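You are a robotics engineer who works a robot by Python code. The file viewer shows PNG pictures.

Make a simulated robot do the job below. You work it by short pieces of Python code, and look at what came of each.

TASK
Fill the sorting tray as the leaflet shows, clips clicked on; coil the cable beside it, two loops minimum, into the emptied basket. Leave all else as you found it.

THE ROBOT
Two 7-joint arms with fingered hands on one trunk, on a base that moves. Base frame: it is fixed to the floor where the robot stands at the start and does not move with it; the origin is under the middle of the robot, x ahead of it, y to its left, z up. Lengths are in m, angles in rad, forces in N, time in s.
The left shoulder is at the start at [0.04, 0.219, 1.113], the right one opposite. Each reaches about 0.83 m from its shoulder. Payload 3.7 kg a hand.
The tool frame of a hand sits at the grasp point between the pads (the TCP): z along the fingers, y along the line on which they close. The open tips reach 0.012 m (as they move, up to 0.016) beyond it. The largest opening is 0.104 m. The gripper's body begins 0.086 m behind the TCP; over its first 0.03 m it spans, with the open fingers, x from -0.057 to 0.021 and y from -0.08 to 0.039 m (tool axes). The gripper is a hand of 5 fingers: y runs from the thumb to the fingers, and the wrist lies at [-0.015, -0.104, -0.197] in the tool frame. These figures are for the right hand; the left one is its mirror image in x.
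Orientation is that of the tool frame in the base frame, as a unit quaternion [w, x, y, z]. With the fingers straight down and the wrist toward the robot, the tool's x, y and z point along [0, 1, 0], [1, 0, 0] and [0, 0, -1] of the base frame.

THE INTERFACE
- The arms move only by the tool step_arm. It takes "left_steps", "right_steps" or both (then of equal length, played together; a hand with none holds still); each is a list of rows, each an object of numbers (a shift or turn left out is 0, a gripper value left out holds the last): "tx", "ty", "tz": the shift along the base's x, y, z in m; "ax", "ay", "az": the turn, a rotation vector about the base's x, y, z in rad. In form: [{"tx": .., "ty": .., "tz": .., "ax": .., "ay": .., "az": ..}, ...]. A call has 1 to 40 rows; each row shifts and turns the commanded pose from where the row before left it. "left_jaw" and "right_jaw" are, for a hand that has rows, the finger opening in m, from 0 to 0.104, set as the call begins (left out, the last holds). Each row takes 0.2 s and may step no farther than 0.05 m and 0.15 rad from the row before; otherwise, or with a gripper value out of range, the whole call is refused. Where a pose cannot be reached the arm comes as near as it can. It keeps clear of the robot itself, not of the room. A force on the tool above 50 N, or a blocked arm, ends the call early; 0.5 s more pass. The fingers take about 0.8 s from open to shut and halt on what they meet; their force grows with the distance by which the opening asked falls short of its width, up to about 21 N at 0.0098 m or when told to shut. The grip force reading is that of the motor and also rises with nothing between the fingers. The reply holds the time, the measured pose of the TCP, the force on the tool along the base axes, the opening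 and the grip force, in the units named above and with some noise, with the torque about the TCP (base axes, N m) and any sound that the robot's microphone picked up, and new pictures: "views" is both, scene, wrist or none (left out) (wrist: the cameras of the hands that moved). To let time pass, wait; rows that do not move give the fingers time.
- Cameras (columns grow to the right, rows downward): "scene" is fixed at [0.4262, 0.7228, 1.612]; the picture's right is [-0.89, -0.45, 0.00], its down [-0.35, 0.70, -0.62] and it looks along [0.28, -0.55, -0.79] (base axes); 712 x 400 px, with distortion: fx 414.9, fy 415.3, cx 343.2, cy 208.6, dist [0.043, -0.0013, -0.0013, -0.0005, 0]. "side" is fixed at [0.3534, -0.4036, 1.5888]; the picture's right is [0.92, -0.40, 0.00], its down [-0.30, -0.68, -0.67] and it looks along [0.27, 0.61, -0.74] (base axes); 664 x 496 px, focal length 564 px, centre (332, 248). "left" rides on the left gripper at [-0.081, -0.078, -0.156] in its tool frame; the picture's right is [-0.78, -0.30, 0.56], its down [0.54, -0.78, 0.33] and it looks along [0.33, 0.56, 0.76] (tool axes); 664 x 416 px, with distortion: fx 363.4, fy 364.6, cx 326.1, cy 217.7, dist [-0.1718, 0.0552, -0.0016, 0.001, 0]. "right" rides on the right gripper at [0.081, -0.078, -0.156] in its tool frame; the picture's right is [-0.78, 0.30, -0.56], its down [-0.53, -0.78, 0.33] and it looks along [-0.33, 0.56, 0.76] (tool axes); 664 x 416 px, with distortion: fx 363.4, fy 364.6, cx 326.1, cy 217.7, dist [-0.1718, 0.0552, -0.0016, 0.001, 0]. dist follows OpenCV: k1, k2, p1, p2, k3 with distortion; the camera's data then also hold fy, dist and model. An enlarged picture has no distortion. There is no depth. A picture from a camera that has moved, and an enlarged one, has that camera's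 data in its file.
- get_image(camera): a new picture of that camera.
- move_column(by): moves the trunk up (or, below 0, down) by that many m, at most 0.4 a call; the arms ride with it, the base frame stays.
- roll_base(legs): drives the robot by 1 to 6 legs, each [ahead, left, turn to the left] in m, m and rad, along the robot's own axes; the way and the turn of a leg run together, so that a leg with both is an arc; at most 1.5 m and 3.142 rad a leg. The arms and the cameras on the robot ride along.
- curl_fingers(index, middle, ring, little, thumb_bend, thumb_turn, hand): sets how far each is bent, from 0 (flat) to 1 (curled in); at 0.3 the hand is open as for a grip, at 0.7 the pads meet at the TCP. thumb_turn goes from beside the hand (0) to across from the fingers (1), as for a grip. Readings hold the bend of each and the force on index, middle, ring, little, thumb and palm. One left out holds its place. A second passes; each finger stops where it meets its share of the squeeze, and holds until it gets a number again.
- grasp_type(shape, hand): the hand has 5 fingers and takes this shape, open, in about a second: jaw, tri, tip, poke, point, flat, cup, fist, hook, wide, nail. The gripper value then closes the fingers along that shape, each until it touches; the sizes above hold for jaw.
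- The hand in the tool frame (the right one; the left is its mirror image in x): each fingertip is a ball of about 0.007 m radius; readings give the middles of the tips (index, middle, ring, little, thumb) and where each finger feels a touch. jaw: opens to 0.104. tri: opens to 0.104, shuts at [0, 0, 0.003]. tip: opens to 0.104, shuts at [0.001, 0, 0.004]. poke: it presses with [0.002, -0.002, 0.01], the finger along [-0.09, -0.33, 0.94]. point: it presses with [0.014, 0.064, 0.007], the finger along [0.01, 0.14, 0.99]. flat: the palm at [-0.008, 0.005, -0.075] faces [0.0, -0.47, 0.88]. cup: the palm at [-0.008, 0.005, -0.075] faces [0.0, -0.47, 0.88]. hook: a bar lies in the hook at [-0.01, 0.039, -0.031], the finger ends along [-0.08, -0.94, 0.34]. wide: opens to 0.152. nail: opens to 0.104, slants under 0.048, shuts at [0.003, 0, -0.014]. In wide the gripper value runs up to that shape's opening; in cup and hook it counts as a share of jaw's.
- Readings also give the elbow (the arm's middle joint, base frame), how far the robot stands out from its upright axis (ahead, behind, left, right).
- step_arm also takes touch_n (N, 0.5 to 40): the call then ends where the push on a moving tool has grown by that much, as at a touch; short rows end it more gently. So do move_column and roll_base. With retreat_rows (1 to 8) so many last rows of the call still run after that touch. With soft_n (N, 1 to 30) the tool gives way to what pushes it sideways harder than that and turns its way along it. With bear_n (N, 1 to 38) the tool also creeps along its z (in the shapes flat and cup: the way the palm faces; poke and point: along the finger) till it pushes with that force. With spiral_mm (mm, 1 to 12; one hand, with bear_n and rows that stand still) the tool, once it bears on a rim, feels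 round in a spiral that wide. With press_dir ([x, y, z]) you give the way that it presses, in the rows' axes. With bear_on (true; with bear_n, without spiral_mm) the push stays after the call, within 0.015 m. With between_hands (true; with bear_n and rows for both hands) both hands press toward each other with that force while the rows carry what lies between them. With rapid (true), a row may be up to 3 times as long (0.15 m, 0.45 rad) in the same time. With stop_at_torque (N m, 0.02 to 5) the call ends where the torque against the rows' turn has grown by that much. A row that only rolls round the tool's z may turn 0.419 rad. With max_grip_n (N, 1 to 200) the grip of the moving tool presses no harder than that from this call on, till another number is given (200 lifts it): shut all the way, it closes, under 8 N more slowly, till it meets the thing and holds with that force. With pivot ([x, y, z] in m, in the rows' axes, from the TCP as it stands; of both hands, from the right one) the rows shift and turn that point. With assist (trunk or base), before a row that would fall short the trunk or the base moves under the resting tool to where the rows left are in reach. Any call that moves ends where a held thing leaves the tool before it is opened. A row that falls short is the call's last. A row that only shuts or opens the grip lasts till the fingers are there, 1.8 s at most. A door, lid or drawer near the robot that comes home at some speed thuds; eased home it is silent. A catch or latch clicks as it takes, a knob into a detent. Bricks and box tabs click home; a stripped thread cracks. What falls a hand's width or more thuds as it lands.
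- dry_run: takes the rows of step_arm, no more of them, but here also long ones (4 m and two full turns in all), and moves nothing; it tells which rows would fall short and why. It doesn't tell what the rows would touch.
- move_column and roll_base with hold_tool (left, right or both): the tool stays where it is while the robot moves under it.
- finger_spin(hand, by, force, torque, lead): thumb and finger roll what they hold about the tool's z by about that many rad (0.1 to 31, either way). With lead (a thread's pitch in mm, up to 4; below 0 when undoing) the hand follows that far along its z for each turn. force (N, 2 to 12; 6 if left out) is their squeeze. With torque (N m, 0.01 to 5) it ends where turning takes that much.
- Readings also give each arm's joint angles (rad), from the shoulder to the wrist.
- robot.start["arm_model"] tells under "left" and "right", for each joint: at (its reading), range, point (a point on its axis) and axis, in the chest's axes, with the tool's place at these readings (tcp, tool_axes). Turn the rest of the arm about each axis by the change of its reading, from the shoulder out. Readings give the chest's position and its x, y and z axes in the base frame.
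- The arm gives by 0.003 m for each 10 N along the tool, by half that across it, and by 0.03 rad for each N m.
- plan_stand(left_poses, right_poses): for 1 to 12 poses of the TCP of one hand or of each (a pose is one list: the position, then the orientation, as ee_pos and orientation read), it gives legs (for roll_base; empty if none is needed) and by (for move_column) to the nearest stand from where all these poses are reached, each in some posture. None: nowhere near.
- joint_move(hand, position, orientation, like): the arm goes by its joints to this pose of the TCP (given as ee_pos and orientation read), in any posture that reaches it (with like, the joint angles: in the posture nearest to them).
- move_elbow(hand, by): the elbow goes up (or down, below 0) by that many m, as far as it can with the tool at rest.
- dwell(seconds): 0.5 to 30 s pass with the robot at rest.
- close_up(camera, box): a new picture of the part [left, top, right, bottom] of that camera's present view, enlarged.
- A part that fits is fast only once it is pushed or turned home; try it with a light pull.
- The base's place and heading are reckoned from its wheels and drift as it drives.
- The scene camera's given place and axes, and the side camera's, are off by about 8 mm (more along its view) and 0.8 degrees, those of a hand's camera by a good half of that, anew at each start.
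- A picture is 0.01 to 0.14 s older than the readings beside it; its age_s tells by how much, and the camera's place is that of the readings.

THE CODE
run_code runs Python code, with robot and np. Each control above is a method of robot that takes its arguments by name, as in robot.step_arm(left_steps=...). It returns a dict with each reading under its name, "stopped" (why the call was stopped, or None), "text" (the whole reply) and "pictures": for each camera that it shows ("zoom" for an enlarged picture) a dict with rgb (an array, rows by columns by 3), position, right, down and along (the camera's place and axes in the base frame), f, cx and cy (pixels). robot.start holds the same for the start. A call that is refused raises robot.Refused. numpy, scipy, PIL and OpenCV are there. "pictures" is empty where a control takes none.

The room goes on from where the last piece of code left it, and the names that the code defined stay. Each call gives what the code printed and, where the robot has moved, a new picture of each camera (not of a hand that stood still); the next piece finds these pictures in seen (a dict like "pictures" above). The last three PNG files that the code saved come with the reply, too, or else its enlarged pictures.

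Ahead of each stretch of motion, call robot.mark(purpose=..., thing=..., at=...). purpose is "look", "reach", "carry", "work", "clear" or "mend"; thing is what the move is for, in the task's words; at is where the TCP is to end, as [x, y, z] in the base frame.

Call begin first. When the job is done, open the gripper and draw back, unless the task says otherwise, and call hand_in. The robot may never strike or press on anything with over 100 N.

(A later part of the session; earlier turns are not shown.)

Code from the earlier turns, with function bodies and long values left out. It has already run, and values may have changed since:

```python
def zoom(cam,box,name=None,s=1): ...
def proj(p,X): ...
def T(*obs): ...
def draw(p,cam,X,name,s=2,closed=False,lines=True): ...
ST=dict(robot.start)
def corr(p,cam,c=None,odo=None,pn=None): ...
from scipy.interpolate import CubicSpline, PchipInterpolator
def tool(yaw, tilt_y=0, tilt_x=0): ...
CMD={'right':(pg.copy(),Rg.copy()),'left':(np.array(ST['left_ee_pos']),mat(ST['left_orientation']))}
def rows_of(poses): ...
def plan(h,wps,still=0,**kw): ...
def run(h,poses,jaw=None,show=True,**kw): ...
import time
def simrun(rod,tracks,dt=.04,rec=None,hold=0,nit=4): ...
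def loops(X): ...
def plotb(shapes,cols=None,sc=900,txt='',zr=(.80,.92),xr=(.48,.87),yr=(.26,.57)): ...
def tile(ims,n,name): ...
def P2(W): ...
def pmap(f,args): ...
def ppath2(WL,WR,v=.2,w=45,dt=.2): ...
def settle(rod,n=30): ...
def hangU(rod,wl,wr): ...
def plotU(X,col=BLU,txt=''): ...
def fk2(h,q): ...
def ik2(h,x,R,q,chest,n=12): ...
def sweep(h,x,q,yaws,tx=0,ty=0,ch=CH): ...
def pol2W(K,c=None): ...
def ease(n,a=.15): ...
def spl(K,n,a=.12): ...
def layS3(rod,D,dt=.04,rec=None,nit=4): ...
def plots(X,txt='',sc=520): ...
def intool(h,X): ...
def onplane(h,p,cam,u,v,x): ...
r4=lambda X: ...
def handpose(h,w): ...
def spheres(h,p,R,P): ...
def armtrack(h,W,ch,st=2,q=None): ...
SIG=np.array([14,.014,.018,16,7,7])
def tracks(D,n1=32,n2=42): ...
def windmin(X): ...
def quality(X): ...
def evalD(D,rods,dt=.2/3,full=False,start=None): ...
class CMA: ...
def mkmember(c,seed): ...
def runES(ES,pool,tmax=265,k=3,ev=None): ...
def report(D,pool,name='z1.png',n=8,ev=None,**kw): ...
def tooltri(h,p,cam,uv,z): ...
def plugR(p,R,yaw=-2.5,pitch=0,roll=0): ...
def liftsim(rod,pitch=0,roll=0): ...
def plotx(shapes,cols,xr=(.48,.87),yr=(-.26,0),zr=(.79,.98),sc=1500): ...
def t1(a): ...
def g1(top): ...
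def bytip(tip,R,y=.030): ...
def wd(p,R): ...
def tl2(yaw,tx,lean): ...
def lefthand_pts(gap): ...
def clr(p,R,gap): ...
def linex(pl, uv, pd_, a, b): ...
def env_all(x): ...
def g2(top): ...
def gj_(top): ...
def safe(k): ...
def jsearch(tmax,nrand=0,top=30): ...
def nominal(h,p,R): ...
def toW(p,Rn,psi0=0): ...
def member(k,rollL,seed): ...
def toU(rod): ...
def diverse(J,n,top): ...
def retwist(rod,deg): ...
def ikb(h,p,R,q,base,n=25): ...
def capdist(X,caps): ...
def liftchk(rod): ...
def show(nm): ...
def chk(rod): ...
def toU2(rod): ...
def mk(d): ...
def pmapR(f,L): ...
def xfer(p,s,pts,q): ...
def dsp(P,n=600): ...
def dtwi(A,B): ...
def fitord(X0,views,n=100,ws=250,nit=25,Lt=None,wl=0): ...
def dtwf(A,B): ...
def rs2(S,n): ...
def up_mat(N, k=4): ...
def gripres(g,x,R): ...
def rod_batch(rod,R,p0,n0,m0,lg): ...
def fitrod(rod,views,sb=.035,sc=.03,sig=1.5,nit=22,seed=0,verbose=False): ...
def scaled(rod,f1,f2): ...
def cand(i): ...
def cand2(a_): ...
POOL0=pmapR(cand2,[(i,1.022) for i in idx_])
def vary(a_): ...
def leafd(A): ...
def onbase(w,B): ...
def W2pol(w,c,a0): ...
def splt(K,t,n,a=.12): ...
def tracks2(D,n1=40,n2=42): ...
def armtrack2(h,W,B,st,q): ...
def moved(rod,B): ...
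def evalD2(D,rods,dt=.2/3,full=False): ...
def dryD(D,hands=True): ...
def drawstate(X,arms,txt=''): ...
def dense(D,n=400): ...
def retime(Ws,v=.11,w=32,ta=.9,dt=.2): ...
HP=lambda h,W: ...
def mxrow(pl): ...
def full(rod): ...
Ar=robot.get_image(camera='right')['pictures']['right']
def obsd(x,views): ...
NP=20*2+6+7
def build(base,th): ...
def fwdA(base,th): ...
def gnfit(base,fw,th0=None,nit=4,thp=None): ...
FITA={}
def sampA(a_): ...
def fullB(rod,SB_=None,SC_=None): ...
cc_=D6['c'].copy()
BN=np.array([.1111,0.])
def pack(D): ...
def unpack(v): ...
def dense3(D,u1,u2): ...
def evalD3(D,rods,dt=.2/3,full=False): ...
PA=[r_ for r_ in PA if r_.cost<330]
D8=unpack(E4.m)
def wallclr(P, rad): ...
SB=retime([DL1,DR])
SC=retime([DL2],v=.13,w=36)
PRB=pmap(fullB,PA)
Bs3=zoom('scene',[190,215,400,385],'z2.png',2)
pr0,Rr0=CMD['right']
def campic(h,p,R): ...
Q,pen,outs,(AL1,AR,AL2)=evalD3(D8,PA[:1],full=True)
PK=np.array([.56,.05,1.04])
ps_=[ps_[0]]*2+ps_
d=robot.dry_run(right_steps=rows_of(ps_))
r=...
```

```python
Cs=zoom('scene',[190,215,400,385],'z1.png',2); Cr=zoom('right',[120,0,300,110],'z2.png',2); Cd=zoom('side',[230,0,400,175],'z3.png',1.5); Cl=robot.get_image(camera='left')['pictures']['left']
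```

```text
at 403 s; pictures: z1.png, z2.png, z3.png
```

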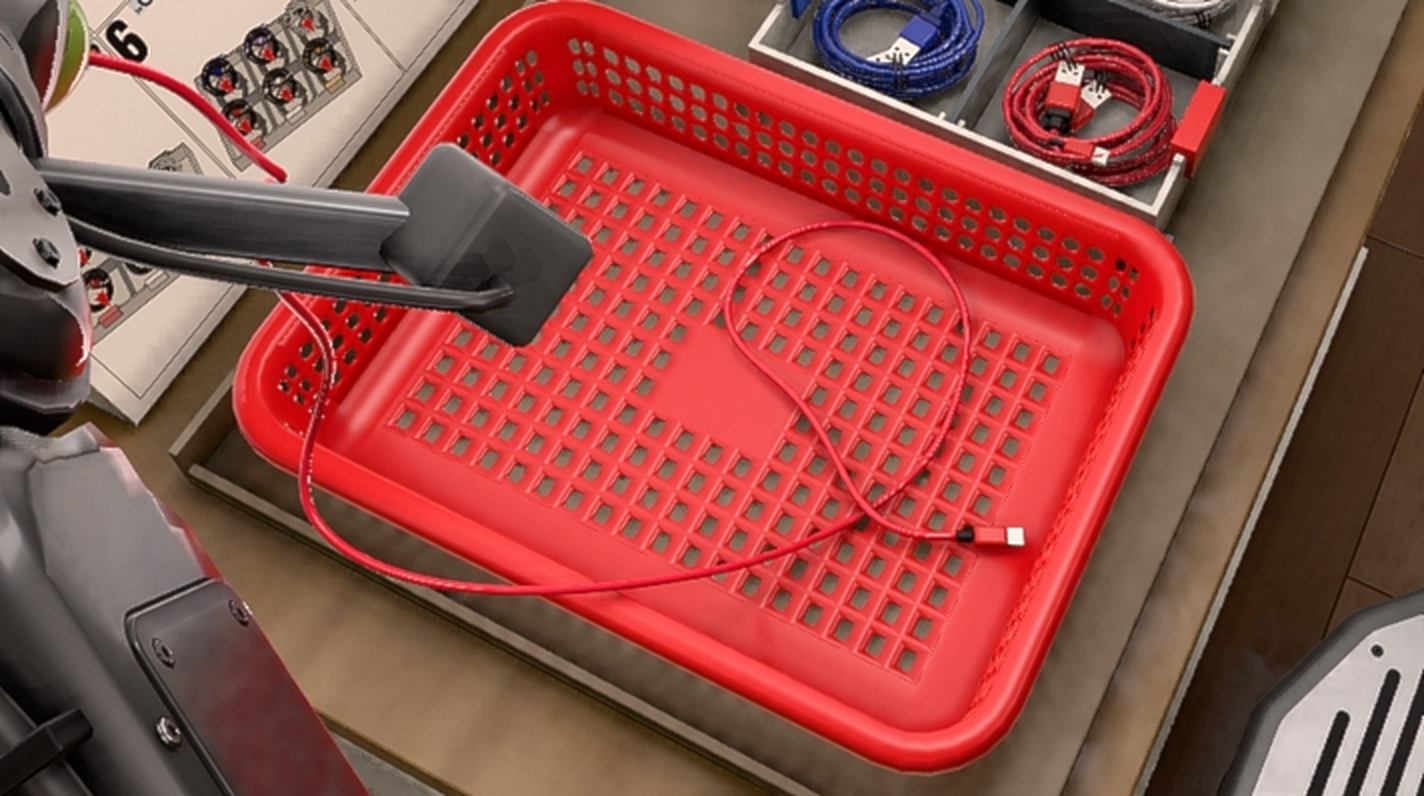

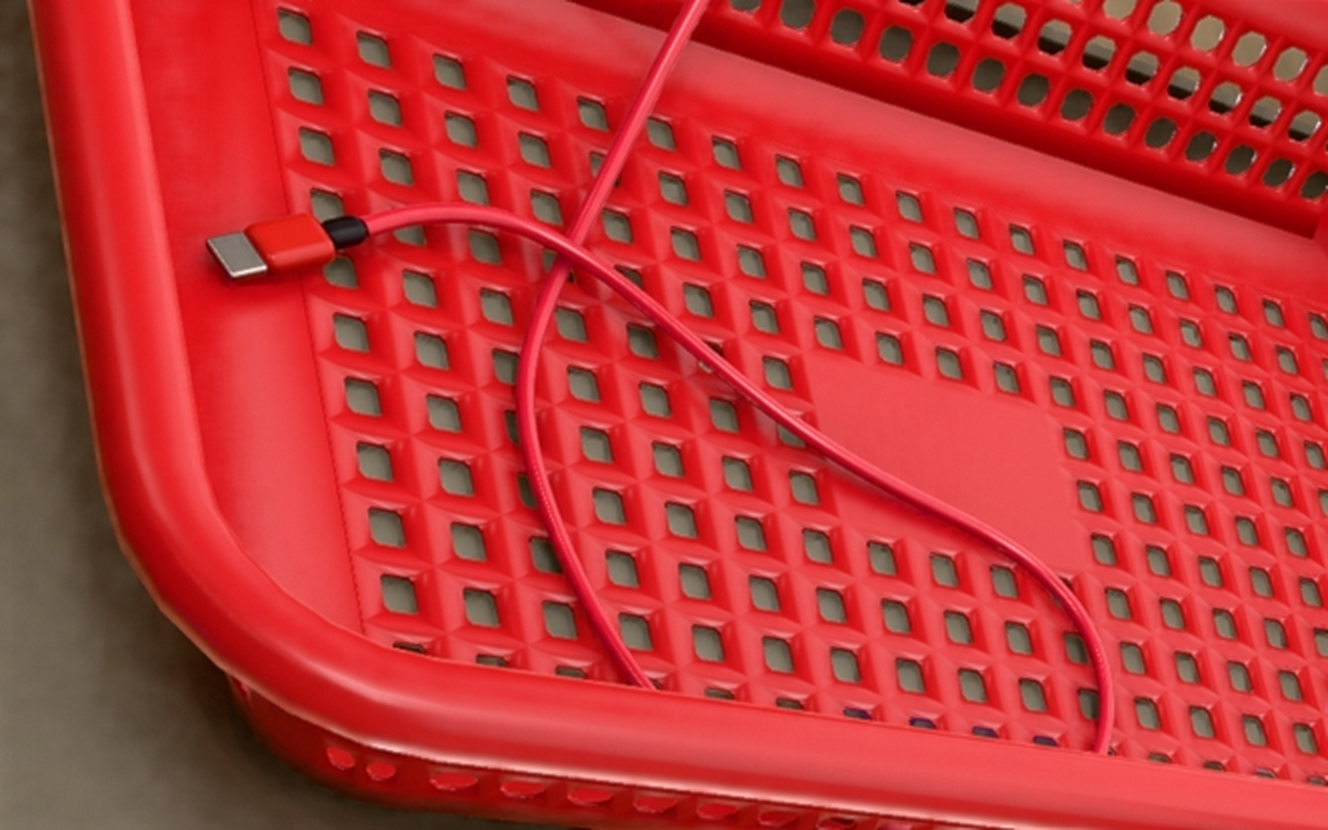

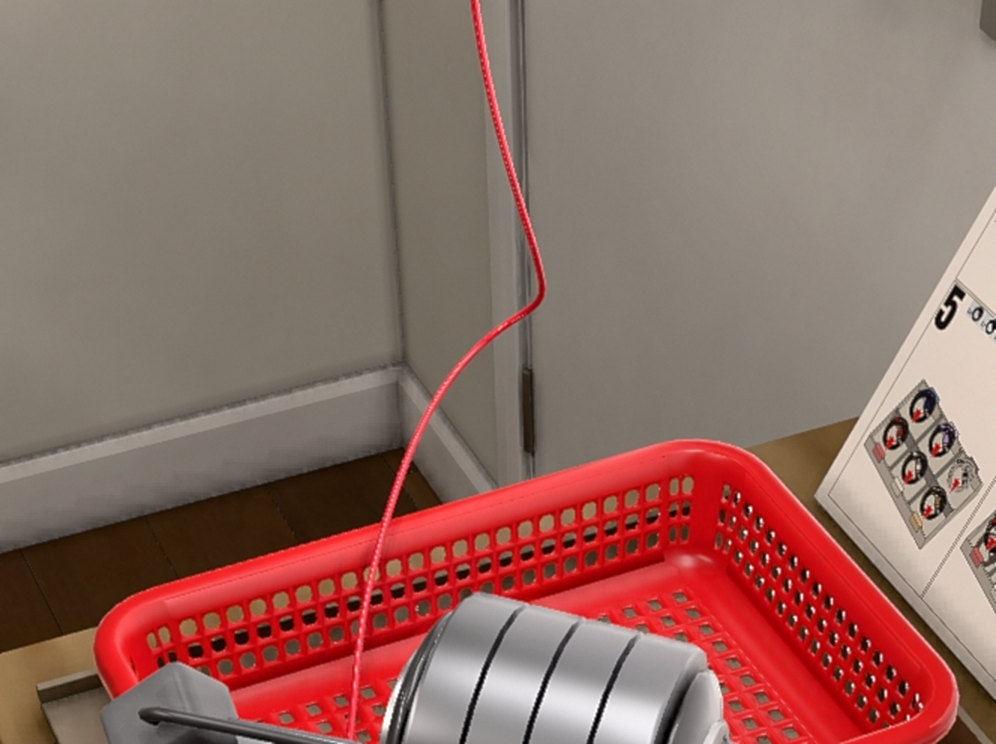

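```python
tr=lambda pts,s,n:rs2(dsp(np.array(pts,float)/s),n)
qCs,qCr,qCd,qBs=corr(Cs,'scene'),corr(Cr,'right'),corr(Cd,'side'),corr(Bs3,'scene')
TCs=[(955,535),(920,535),(890,523),(862,503),(835,458),(805,408),(770,372),(740,342),(728,305),(738,272),(770,245),(810,228),(850,224),(890,232),(930,258),(958,295),(969,340),(961,390),(941,440),(905,485),(865,515),(810,541),(740,563),(660,580),(580,589),(500,590),(430,582),(370,565),(330,538),(309,505),(306,465),(315,420),(328,375),(323,340),(303,312),(282,293)]
TCr1=[(368,225),(410,215),(460,213),(510,222),(560,243),(620,285),(700,350),(780,415),(850,462),(930,505),(1010,548),(1065,595),(1098,655),(1106,710),(1101,748)]; TCr2=[(648,685),(600,620),(560,545),(532,460),(525,390),(535,325),(560,272),(590,210),(640,110),(695,5)]
TCd=[(352,735),(358,660),(372,580),(392,500),(420,430),(455,372),(495,332),(530,310),(542,290),(535,250),(515,185),(495,110),(480,40),(475,5)]
VC=[(qCs,tr(TCs,2,44),(0,24)),(qCr,tr(TCr1,2,11),(0,140)),(qCr,tr(TCr2,2,8),(55,70)),(qCd,tr(TCd,1.5,16),(85,0))]
VB=[(qBs,tr([(885,393),(850,383),(800,355),(750,325),(715,295),(702,262),(712,232),(745,213),(790,207),(830,211),(865,220)],2,11),(0,125)),(qBs,tr([(947,425),(935,455),(900,485),(850,514),(780,542),(700,563),(620,574),(540,579),(460,575),(400,565),(350,543),(315,512),(302,480),(305,435),(320,385),(327,350),(315,322),(295,305)],2,18),(65,24))]
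tipC=T(('scene',Cs,2,1023,537),('right',Cr,2,220,258)); exC=T(('scene',Cs,2,955,535),('right',Cr,2,368,225)); print(tipC,exC)
def fwdC(base,th):
    r_,o_=fwdA(base,th); simrun(r_,{'L':P2(SB[0]),'R':P2(SB[1])},dt=.05); settle(r_,8); oB=obsd(r_.x,VB); r_.grips.pop('R'); d_=r_.damp; r_.damp=4
    for j in range(35): r_.step(.04)
    r_.damp=d_; oC=np.r_[obsd(r_.x,VC),(r_.x[0]-tipC[0])*1000]; rob=lambda z:np.sign(z)*np.sqrt(2*4*(np.sqrt(1+z*z/4)-1))
    return r_,np.r_[o_*.7,rob(oB/4),rob(oC/3.5)]
nA=len(fwdA(POOL0[0],FITA[0][0])[1]); nB=len(obsd(POOL0[0].x,VB)); cs3=lambda o_:(round((o_[:nA]**2).sum()),round((o_[nA:nA+nB]**2).sum()),round((o_[nA+nB:]**2).sum()))
t0=time.time(); oo=pmap(lambda r_:fwdC(POOL0[r_.th[0]],r_.th[1])[1],PA); print(time.time()-t0)
for r_,o_ in zip(PA,oo): print(r_.th[0],cs3(o_),np.round(r_.th[1][46:],1))
FITC={}
for k in (0,1,3):
    if time.time()-t0>170: break
    cand_=[(np.sum(o_**2)+np.sum(r_.th[1]**2)*.3,r_.th[1]) for r_,o_ in zip(PA,oo) if r_.th[0]==k]; th0=min(cand_,key=lambda a_:a_[0])[1]
    th,r0,H=gnfit(POOL0[k],fwdC,th0,nit=4); FITC[k]=(th,H); rr=fwdC(POOL0[k],th)[0]; print(k,cs3(r0),round((th**2).sum()),'Lg',round(rr.Lg,3),'gj',round(rr.gj,2),'ky',round(rr.ky,1),'mu',round(rr.mu,2),'hard',round(rr.hard,2),np.round(th[46:],1),round(time.time()-t0))
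RC=[fwdC(POOL0[k],v[0])[0] for k,v in FITC.items()]
draw(Cs,'scene',[r_.x for r_ in RC],'z1.png'); draw(Cr,'right',[r_.x[:35] for r_ in RC],'z2.png'); draw(Cd,'side',[r_.x for r_ in RC],'z3.png',1.5)
```

```text
(array([0.5359, 0.4168, 0.814 ]), [0.00043832464388001845, 0.00043832464387994624]) (array([0.5621, 0.4306, 0.8177]), [0.0008086494178636626, 0.0008086494178634752])
12.568968772888184
0 (47, 221, 748) [-0.4  0.3  0.6 -0.7  0.   1.2  0. ]
0 (96, 237, 822) [-0.3  0.1  1.  -0.1  0.3  0.8  0.6]
0 (51, 233, 664) [-0.1  0.5  0.7  0.  -0.1  0.7  0.5]
0 (60, 66, 738) [-0.5  0.2  2.2 -1.1 -0.2  1.4 -0.8]
0 (69, 234, 839) [-0.4 -0.2  0.4 -0.9  0.8  0.6  0.6]
0 (58, 74, 699) [-0.5  0.5  0.7 -1.8  0.7  1.7 -0.2]
0 (74, 251, 809) [-0.1  0.3  0.1  0.7  0.6  0.6  0.1]
1 (41, 263, 860) [-0.3  1.1  0.5 -0.4  0.   0.5  0. ]
1 (75, 72, 582) [-0.4  1.7 -0.4 -1.2 -0.2  0.8 -0.2]
1 (53, 292, 954) [-0.4  0.6  1.  -0.5 -1.1  0.7 -0.3]
1 (52, 70, 618) [-0.7  1.1  0.9 -1.   1.1  0.8  0.5]
1 (71, 298, 1022) [-0.5  0.4  0.2 -0.  -0.3  0.7  0.8]
1 (52, 226, 753) [-0.3  0.8  0.9  0.6 -0.   0.7 -0.1]
1 (44, 253, 826) [-0.2  1.5  1.1  0.4 -0.9  0.6  0.3]
1 (63, 65, 554) [-0.3  1.4  1.2 -1.2  0.8  0.7 -1. ]
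3 (41, 93, 795) [-0.7  1.8  0.3  0.1 -0.1  1.4  0. ]
3 (55, 84, 838) [-1.2  1.4  0.8 -0.5 -0.7  2.1 -0.6]
3 (155, 138, 922) [-1.3  1.3 -0.1 -0.3 -0.2  1.4  0.8]
3 (47, 170, 707) [-0.5  2.3  1.4  0.9  0.1  0.   0.4]
3 (57, 110, 779) [-1.2  1.7  0.4 -0.  -0.3  2.2  1.1]
3 (57, 155, 657) [-0.3  2.4  2.   0.6  0.6  1.8  0.4]
3 (51, 79, 725) [-1.1  1.7  1.1 -0.9 -0.4  1.6 -1.3]
11 (46, 102, 702) [-0.4  1.1  0.2 -0.3 -0.1  1.3  0. ]
11 (86, 225, 968) [-0.5  1.2  0.3  1.4  1.2  1.7  1.3]
11 (108, 62, 640) [-0.5  0.5  1.2 -1.8  0.1  1.9  0.9]
11 (79, 125, 929) [-0.3  0.7  0.5  0.3 -0.   1.7  0.1]
11 (81, 162, 988) [-0.5  1.5 -0.1  0.3 -1.6  0.8 -0.3]
11 (94, 130, 866) [-0.4  0.7  0.1  0.3 -0.4  1.3  0.9]
11 (53, 128, 903) [-0.4  1.   0.5  0.1  0.1  1.4 -0.6]
11 (65, 114, 809) [-0.5  0.8  0.6  0.3 -0.6  1.4 -0.5]
13 (40, 71, 578) [-0.1  1.1  0.  -0.6  0.   1.   0. ]
13 (74, 90, 719) [ 0.1  1.5 -0.8 -0.   0.7  0.9  1.2]
13 (72, 141, 619) [ 0.2  1.2 -0.6  0.7 -0.2  1.3 -0.8]
13 (61, 131, 699) [-0.3  0.9  0.1  0.2  0.8  0.1  1.2]
13 (52, 54, 496) [-0.   1.   1.6 -1.1  0.1 -0.2 -0.9]
13 (51, 42, 432) [ 0.1  0.9  0.7 -0.9  0.9  0.7 -0.4]
13 (52, 96, 767) [-0.3  1.1  0.7 -0.2  0.4  0.2  0.3]
0 (62, 8, 290) 46 Lg 0.105 gj 1.48 ky 11.2 mu 0.4 hard 0.52 [ 0.   1.6 -0.8 -1.8  2.1  2.4 -0.1] 92
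1 (58, 23, 269) 42 Lg 0.107 gj 0.98 ky 22.3 mu 0.38 hard 0.31 [ 0.3  1.7  0.8 -1.9  0.4  0.8 -0.2] 179
at 403 s; pictures: z1.png, z2.png, z3.png
```

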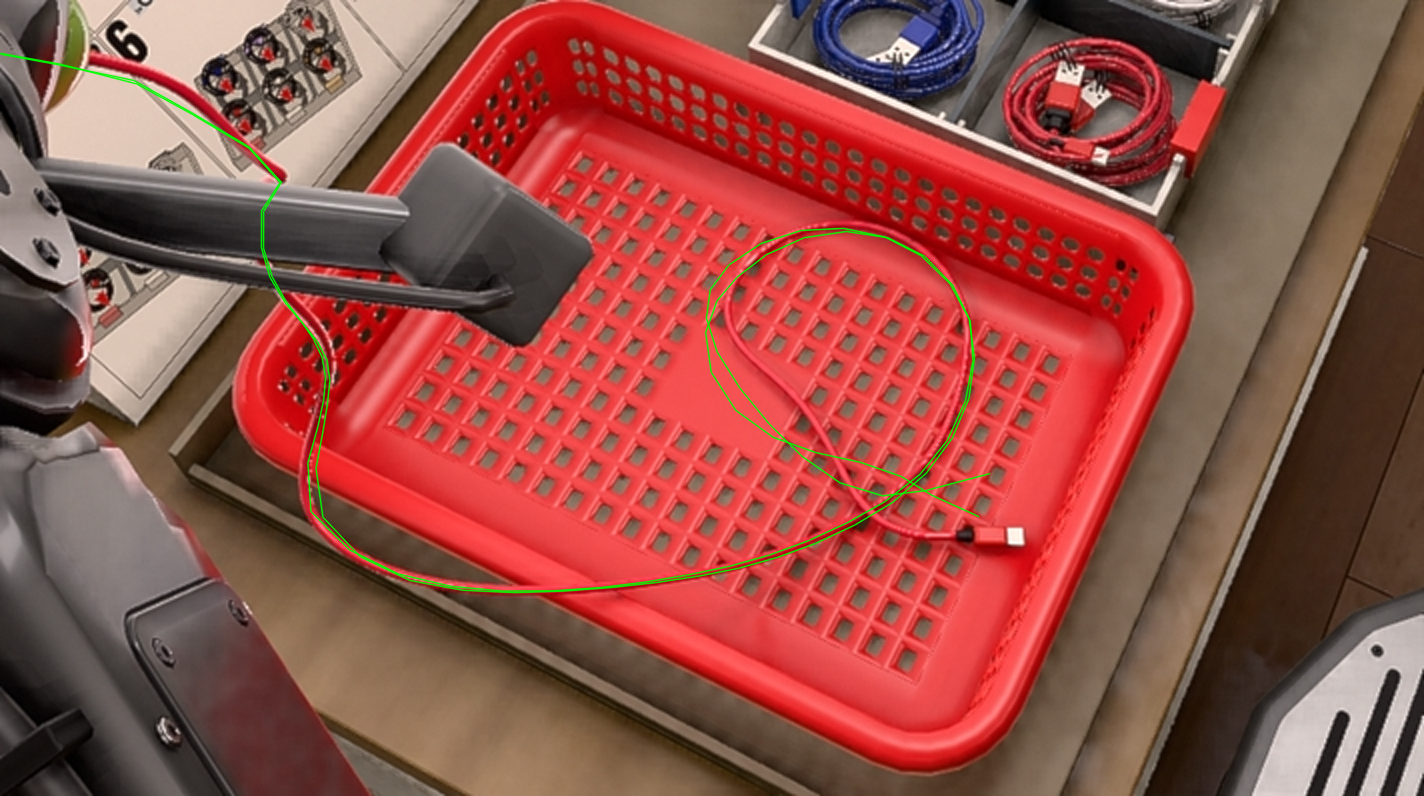

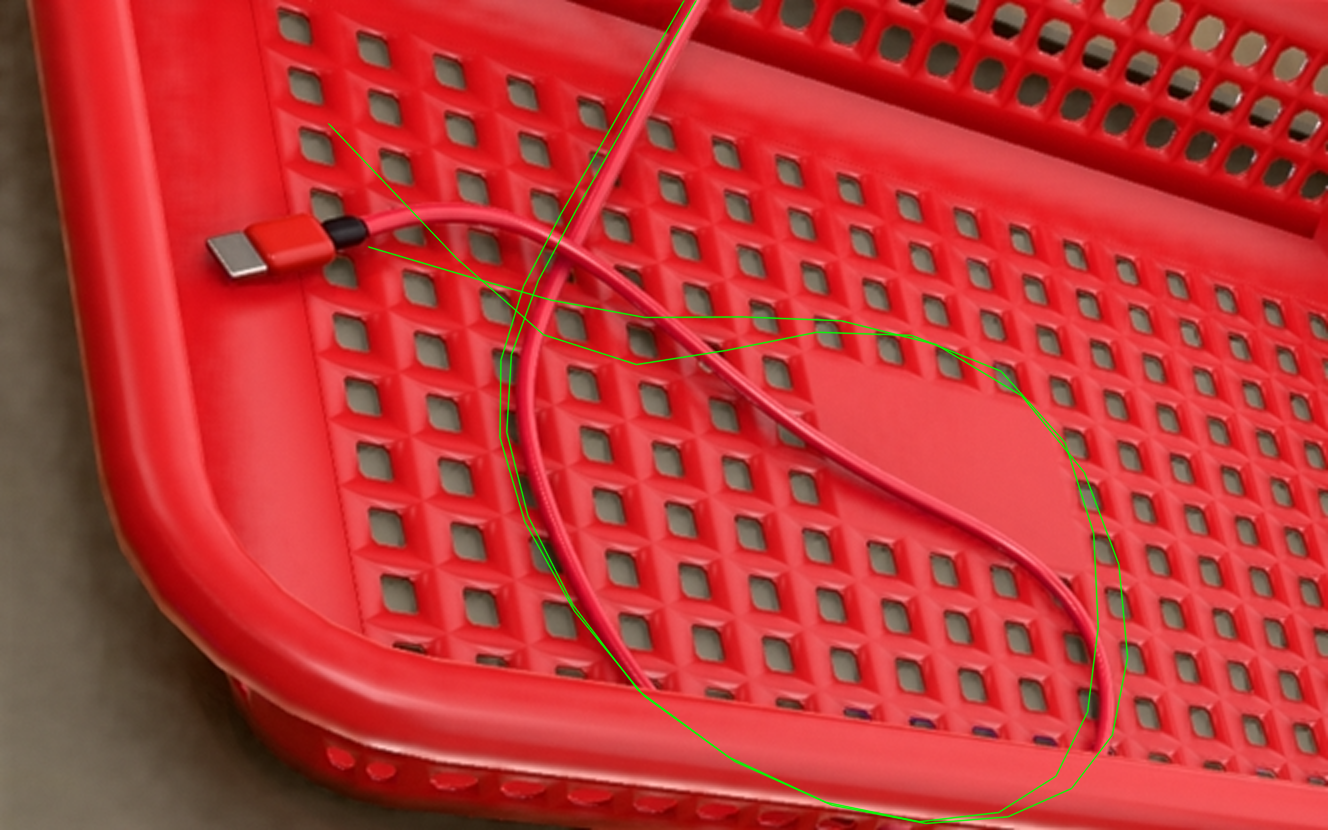

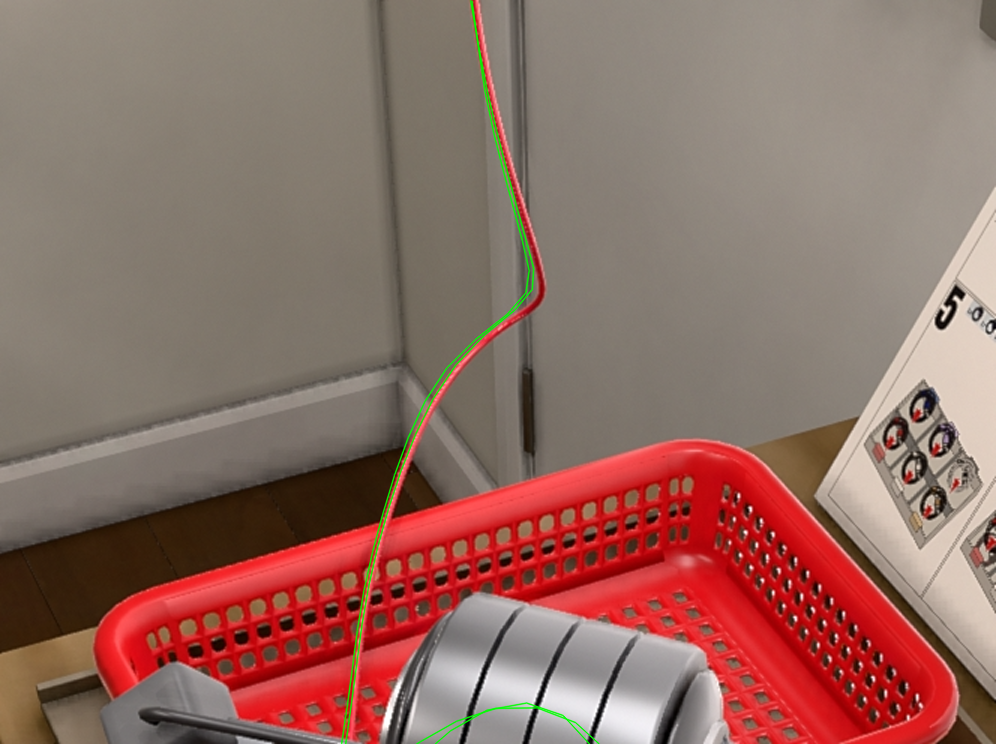

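```python
t0=time.time()
for k in (13,11,3):
    cand_=[(np.sum(o_**2)+np.sum(r_.th[1]**2)*.3,r_.th[1]) for r_,o_ in zip(PA,oo) if r_.th[0]==k]; th0=min(cand_,key=lambda a_:a_[0])[1].copy(); th0[49]=-1.7
    th,r0,H=gnfit(POOL0[k],fwdC,th0,nit=4); FITC[k]=(th,H); rr=fwdC(POOL0[k],th)[0]; print(k,cs3(r0),round((th**2).sum()),'Lg',round(rr.Lg,3),'gj',round(rr.gj,2),'ky',round(rr.ky,1),'mu',round(rr.mu,2),'hard',round(rr.hard,2),np.round(th[46:],1),round(time.time()-t0))
RC=[fwdC(POOL0[k],FITC[k][0])[0] for k in (13,11,3)]
draw(Cs,'scene',[r_.x for r_ in RC],'z1.png')
```

```text
13 (44, 4, 83) 37 Lg 0.121 gj 1.52 ky 13.2 mu 0.43 hard 0.25 [-0.1  1.9  0.8 -1.6  0.4  0.9  0. ] 94
11 (56, 6, 292) 45 Lg 0.115 gj 1.14 ky 13.2 mu 0.41 hard 0.3 [-1.2  1.3  1.  -1.7  1.3  1.6  0.6] 180
3 (67, 18, 264) 47 Lg 0.111 gj 0.93 ky 14.6 mu 0.41 hard 0.2 [-1.   1.7  0.9 -1.7  0.   1.3 -1.1] 276
at 403 s; pictures: z1.png
```

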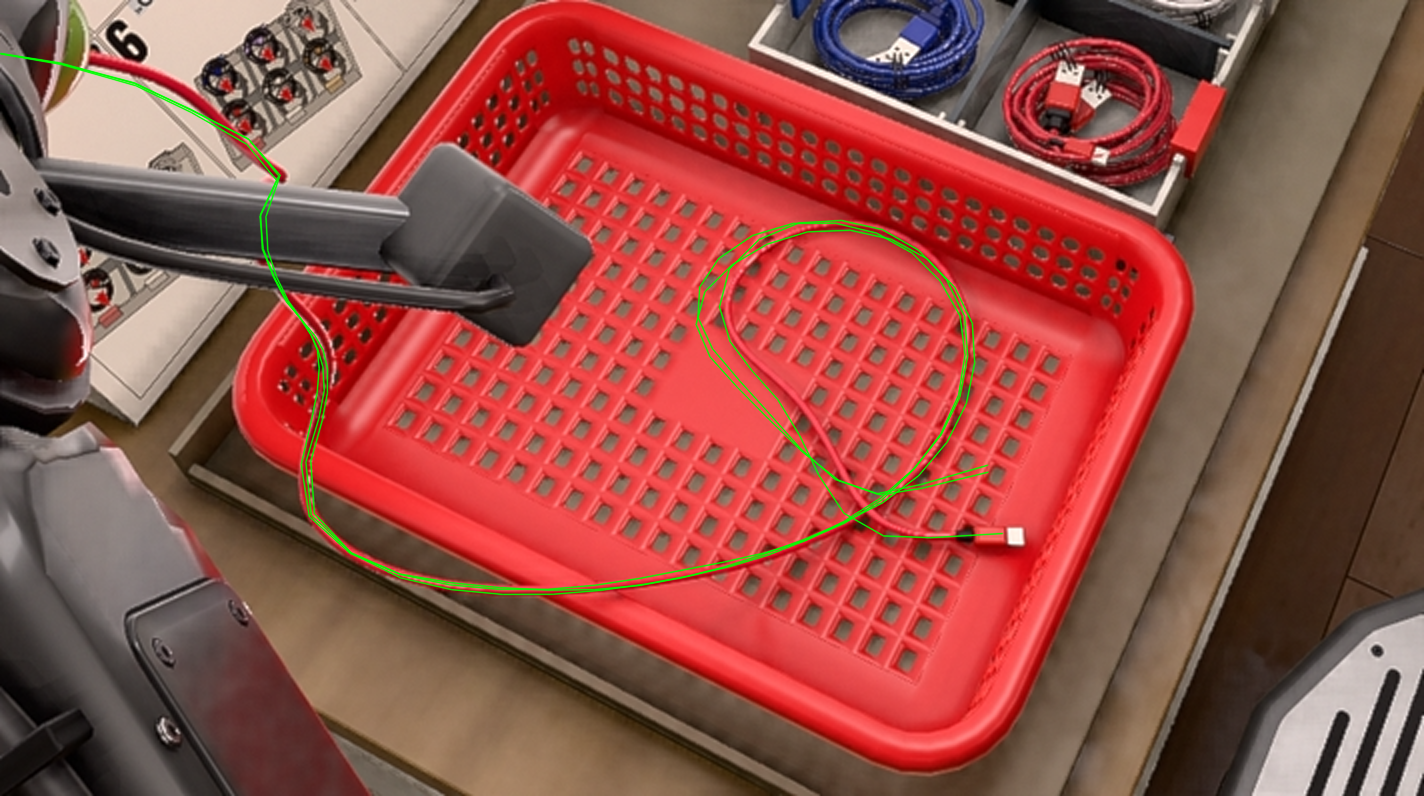

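```python
t0=time.time(); th13=FITC[13][0].copy()
for k,nit in ((13,3),(18,4),(23,4)):
    th,r0,H=gnfit(POOL0[k],fwdC,th13,nit=nit); FITC[k]=(th,H); rr=fwdC(POOL0[k],th)[0]; print(k,cs3(r0),round((th**2).sum()),'Lg',round(rr.Lg,3),'gj',round(rr.gj,2),'ky',round(rr.ky,1),'mu',round(rr.mu,2),'hard',round(rr.hard,2),np.round(th[46:],1),round(time.time()-t0))
RC=[fwdC(POOL0[k],FITC[k][0])[0] for k in (13,18,23)]
draw(Cs,'scene',[r_.x for r_ in RC],'z1.png')
```

```text
13 (44, 4, 83) 37 Lg 0.121 gj 1.52 ky 13.2 mu 0.43 hard 0.25 [-0.1  1.9  0.8 -1.6  0.4  0.9  0. ] 69
18 (41, 2, 143) 39 Lg 0.126 gj 1.71 ky 13.0 mu 0.44 hard 0.21 [-0.1  1.9  1.1 -1.6  0.6  1.   0. ] 160
23 (48, 4, 85) 38 Lg 0.123 gj 1.63 ky 14.0 mu 0.45 hard 0.18 [-0.2  1.7  1.2 -1.5  0.5  0.8  0. ] 249
at 403 s; pictures: z1.png
```

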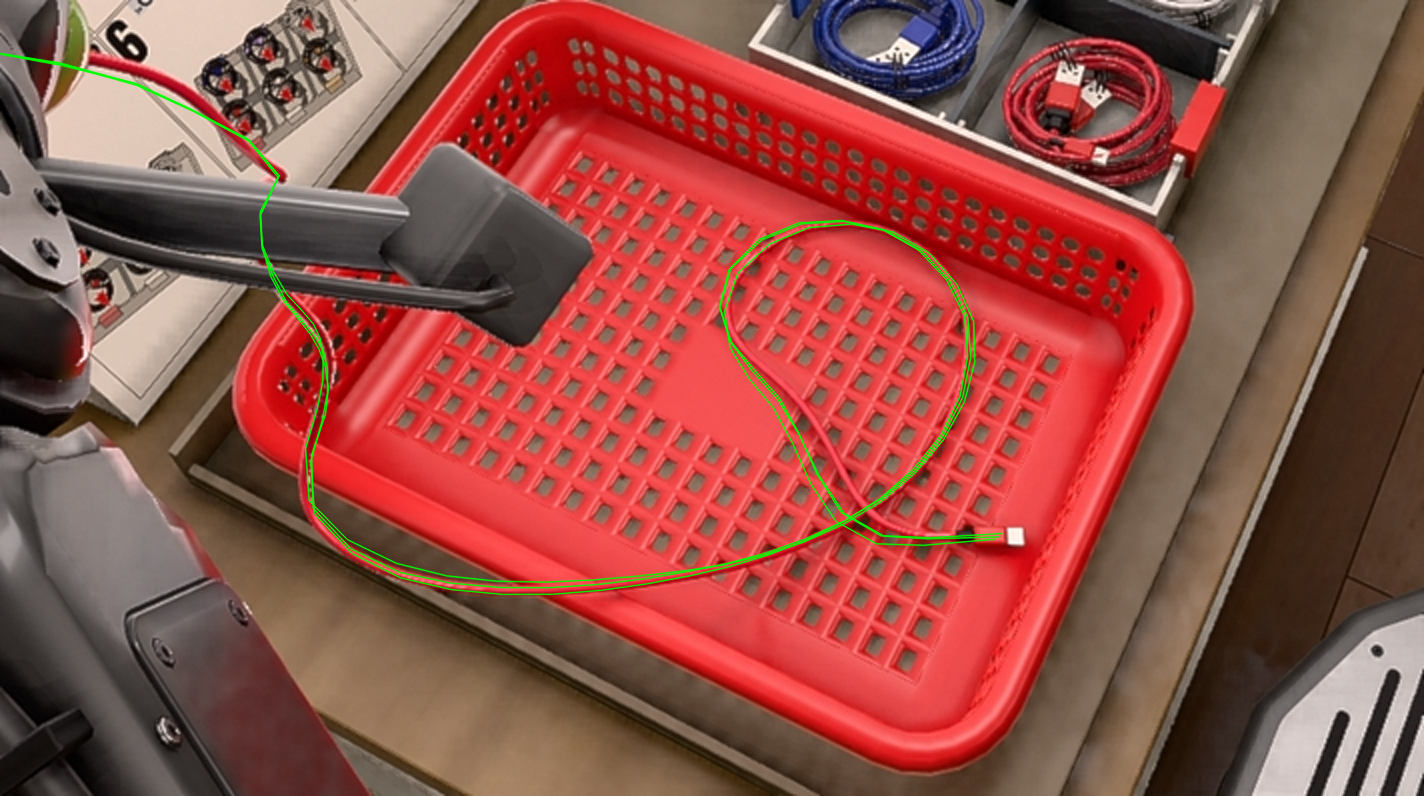

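```python
def sampC(a_):
    k,s=a_; th,H=FITC[k]; g=np.random.default_rng(s); t=th+np.linalg.solve(np.linalg.cholesky(H).T,g.normal(size=NP))*.9*(s%30>0); r_,o_=fwdC(POOL0[k],t); r_.th=(k,t); r_.cost=(o_**2).sum(); return r_
SCs=pmapR(sampC,[(k,30*i+s) for i,k in enumerate((13,18,23)) for s in range(30)]); SCs.sort(key=lambda r_:r_.cost); print([(r_.th[0],round(r_.cost)) for r_ in SCs])
PC=SCs[:36]
for i,r_ in enumerate(PC):
    g=np.random.default_rng(i)
    if i>2: r_.mu*=np.exp(g.uniform(-.15,.35))
    if i%4==3: r_.ky=100.; r_.ty=300.
    if i%5==4: r_.grips['L']['swivel']=1.25*r_.K[10,0]*r_.lv[10]*10
def fullC(rod,SC_=None):
    SC_=SC if SC_ is None else SC_; rod=rod.clone(); simrun(rod,{'L':P2(SC_[0])},hold=20); xd=rod.x.copy(); rod.grips.pop('L')
    for j in range(60): rod.step(.04)
    return xd,rod.x.copy()
PRC=pmap(fullC,PC); print(np.round([quality(p[-1]) for p in PRC],1)); tile([plotb([p[0],p[1]],txt=str(np.round(loops(p[1])[:2],2))+' mu%.2f'%r_.mu,sc=600,zr=(.8,.89)) for p,r_ in zip(PRC,PC)],9,'z1.png')
```

```text
[(13, 131), (23, 137), (23, 142), (13, 153), (13, 156), (23, 160), (18, 171), (13, 174), (23, 175), (13, 176), (18, 179), (23, 183), (18, 186), (23, 189), (23, 191), (23, 193), (13, 207), (23, 226), (18, 234), (18, 241), (18, 242), (18, 249), (18, 263), (18, 264), (18, 265), (18, 270), (18, 271), (23, 293), (23, 298), (13, 321), (13, 328), (13, 359), (13, 360), (18, 362), (13, 366), (18, 370), (18, 378), (23, 379), (23, 379), (13, 387), (18, 397), (18, 401), (18, 405), (18, 412), (18, 417), (13, 418), (23, 419), (23, 423), (13, 439), (13, 442), (13, 448), (23, 448), (18, 449), (18, 450), (23, 461), (18, 465), (23, 477), (18, 518), (18, 543), (23, 564), (23, 609), (18, 613), (18, 639), (18, 679), (13, 718), (13, 726), (13, 735), (18, 807), (13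, 864), (23, 900), (23, 913), (18, 919), (13, 941), (13, 953), (13, 970), (23, 978), (13, 982), (13, 991), (23, 1021), (23, 1043), (13, 1054), (23, 1069), (13, 1085), (13, 1114), (23, 1119), (13, 1143), (23, 1150), (13, 1296), (23, 1414), (23, 1432)]
[3.1 3.7 3.8 2.2 3.3 3.4 3.8 2.3 3.6 3.1 3.8 2.1 2.7 4.1 4.1 1.9 3.7 4.2 3.8 2.2 3.6 3.2 3.2 2.3 3.1 3.7 3.2 2.3 3.9 2.6 3.2 2.3 2.7 2.5 2.5 2.4]
at 403 s; pictures: z1.png
```

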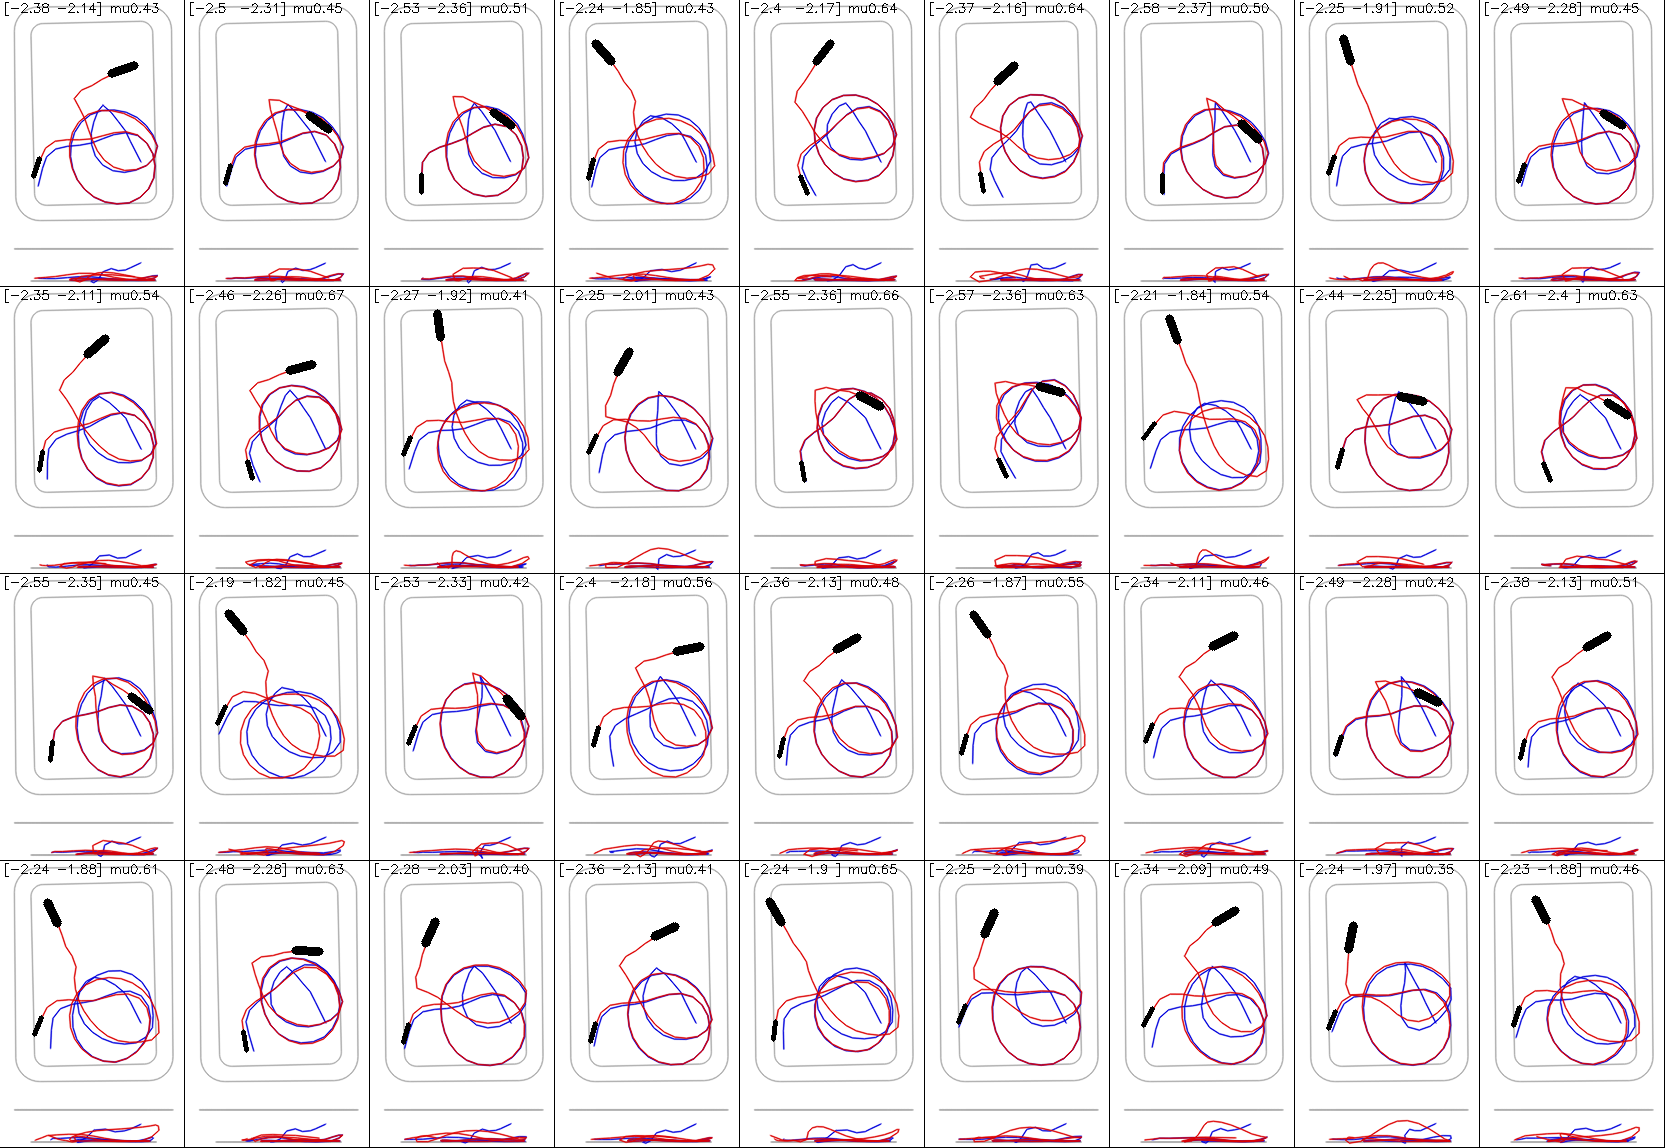

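```python
wC=SB[0][-1].copy(); QC=np.array(ST['left_joint angles']); NK=7
def pack(D): return (D['L2']/SIG).ravel()
def unpack(v):
    K=v.reshape(-1,6)*SIG; K[:,4]=np.clip(K[:,4],-25,35); K[:,5]=np.clip(K[:,5],-32,40); K[:,1]=np.abs(K[:,1]); K[-1,2]=np.clip(K[-1,2],.821,.84); K[:-1,2]=np.maximum(K[:-1,2],.835); K[-1,4:]=np.clip(K[-1,4:],[-22,-25],[15,38]); return dict(L2=K)
def dense4(D,u):
    K2=np.vstack([W2pol(wC,cc_,50),D['L2']]); return pol2W(PchipInterpolator(np.linspace(0,1,len(K2)),K2)(u),cc_)
LHP,LHr=lefthand_pts(.012)
def evalD4(D,rods,dt=.2/3,full=False):
    WL2=dense4(D,ease(48,.1)); AL2,pen=armtrack2('left',WL2,BN,3,QC); pen*=1.5
    cl=0
    for w in WL2[26::2]:
        p,R=handpose('left',w); P_=p+LHP@R.T
        if P_[:,2].min()<.9: cl=max(cl,(.009-wallclr(P_,LHr)).max(),(.8145-(P_[:,2]-LHr)).max())
    pen+=cl*25+np.abs(np.diff(WL2[:,:3],2,axis=0)).sum()*1.+np.abs(np.diff(WL2[:,3:],2,axis=0)).sum()*.002
    Q=[]; outs=[]
    for rod in rods:
        rod=rod.clone(); o2=[rod.x.copy()]+simrun(rod,{'L':P2(WL2)},dt=dt,rec=1,hold=4); rod.grips.pop('L')
        for j in range(20): rod.step(.04)
        for j in range(8): rod.step(.08)
        c=0
        for k,_,_,A in AL2:
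            X=o2[k][:-9]; X=X[X[:,2]>.826]
            if len(X): c+=max(.015-(np.linalg.norm(X[:,None]-A[None,:,:3],axis=2)-A[:,3]).min(),0)*5
        Q.append(quality(rod.x)-c); outs.append((None,o2,rod.x.copy(),c))
    return (np.array(Q),pen,outs,AL2) if full else (np.array(Q),pen)
K8=np.vstack([W2pol(wC,cc_,50),D8['L2']]); K0=PchipInterpolator(np.linspace(0,1,7),K8)(np.linspace(0,1,NK+1))[1:]
STARTS=[]
for da,rho,z,dpsi in ((0,.078,.828,0),(0,.095,.828,0),(-40,.09,.828,0),(-70,.09,.828,-10),(30,.09,.828,10),(-30,.06,.828,0)):
    K=K0.copy(); K[-1,0]+=da; K[-2,0]+=da*.7; K[-3,0]+=da*.35; K[-1,1]=rho; K[-2,1]=(K[-2,1]+rho)/2; K[-1,2]=z; K[-2,2]=.862; K[-1,3]+=dpsi; STARTS.append(dict(L2=K))
t0=time.time()
for D in STARTS:
    o_=pmap(lambda r_:evalD4(D,[r_]),PC[:16]); print(np.round([a_[0][0] for a_ in o_],1),np.mean([a_[0][0] for a_ in o_]).round(2),round(o_[0][1],2))
print(time.time()-t0)
E5=CMA(pack(STARTS[0]),sig=.9,lam=20); runES(E5,PC,tmax=235,k=3,ev=evalD4)
```

```text
[3.1 3.6 3.9 2.3 4.  3.9 3.8 2.2 3.2 3.2 3.9 2.4 3.1 4.1 4.  1.8] 3.28 0.31
[3.  3.8 3.9 2.2 3.5 3.9 3.8 2.4 3.4 3.2 3.9 2.1 2.4 4.1 4.1 2.2] 3.25 0.52
[0.8 3.4 1.8 1.8 1.2 1.9 3.7 2.1 3.4 1.6 1.8 1.4 3.4 2.2 1.9 1.5] 2.12 0.9
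[ 0.9  1.2  1.6 -0.2  1.5  2.   1.9  0.5  1.1  1.3  2.3  0.8  1.1  2.3  2.1  0.7] 1.31 0.95
[1.5 1.8 2.5 2.  3.1 2.5 2.  2.3 1.2 2.9 3.3 1.8 2.9 3.2 3.6 2.1] 2.44 0.29
[1.  1.6 3.6 2.2 1.3 2.1 3.6 2.4 1.8 3.4 2.3 2.5 3.5 3.7 2.3 2.1] 2.46 0.63
27.69253659248352
13 [[2.61 2.29 1.82 2.62 1.7  1.66 2.06 2.68 2.24 1.7  2.69 2.75]
 [3.18 3.29 2.74 3.19 2.48 2.31 2.62 3.21 3.2  2.32 3.26 3.21]]
at 403 s; pictures: none, as the robot has not moved
```

```python
runES(E5,PC,tmax=280,k=3,ev=evalD4)
```

```text
28 [[2.26 2.99 2.07 2.67 1.86 1.99 2.55 2.74 2.7  2.36 2.29 2.17]
 [3.06 3.33 3.14 3.17 2.62 2.55 3.04 3.18 3.22 3.27 2.68 3.09]]
at 403 s; pictures: none, as the robot has not moved
```

```python
E5.sig=.7; runES(E5,PC,tmax=255,k=3,ev=evalD4); D9=unpack(E5.m.copy()); report(D9,PC,ev=evalD4,n=9)
```

```text
42 [[2.46 2.83 2.64 2.69 2.78 2.47 2.3  2.35 2.46 3.17 2.99 3.12]
 [3.31 3.16 3.23 3.25 3.4  2.76 2.7  2.86 3.27 3.29 3.31 3.26]]
Q [3.8 3.7 3.7 2.7 3.8 3.7 3.7 3.8 3.7 4.  3.9 2.7 3.8 3.8 4.  3.7 3.8 3.8 3.8 2.6 3.7 3.8 3.7 2.8 3.7 3.7 3.7 2.7 3.9 3.8 3.8 3.  3.  3.7 3.7 2.5] mean 3.54 pen 0.44 clear 0.0
L2 [[13.335, 0.146, 1.208, 13.541, 16.991, -14.781], [-49.133, 0.098, 1.139, 17.435, 10.71, -26.558], [-129.972, 0.06, 1.093, -2.184, -0.84, -10.976], [-192.217, 0.068, 1.037, -11.016, -1.771, 1.244], [-260.025, 0.07, 0.94, -48.488, 0.613, 3.359], [-360.498, 0.025, 0.835, -88.266, 3.418, 5.044], [-452.984, 0.065, 0.821, -106.19, 15.0, 0.91]]
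at 403 s; pictures: z1.png
```

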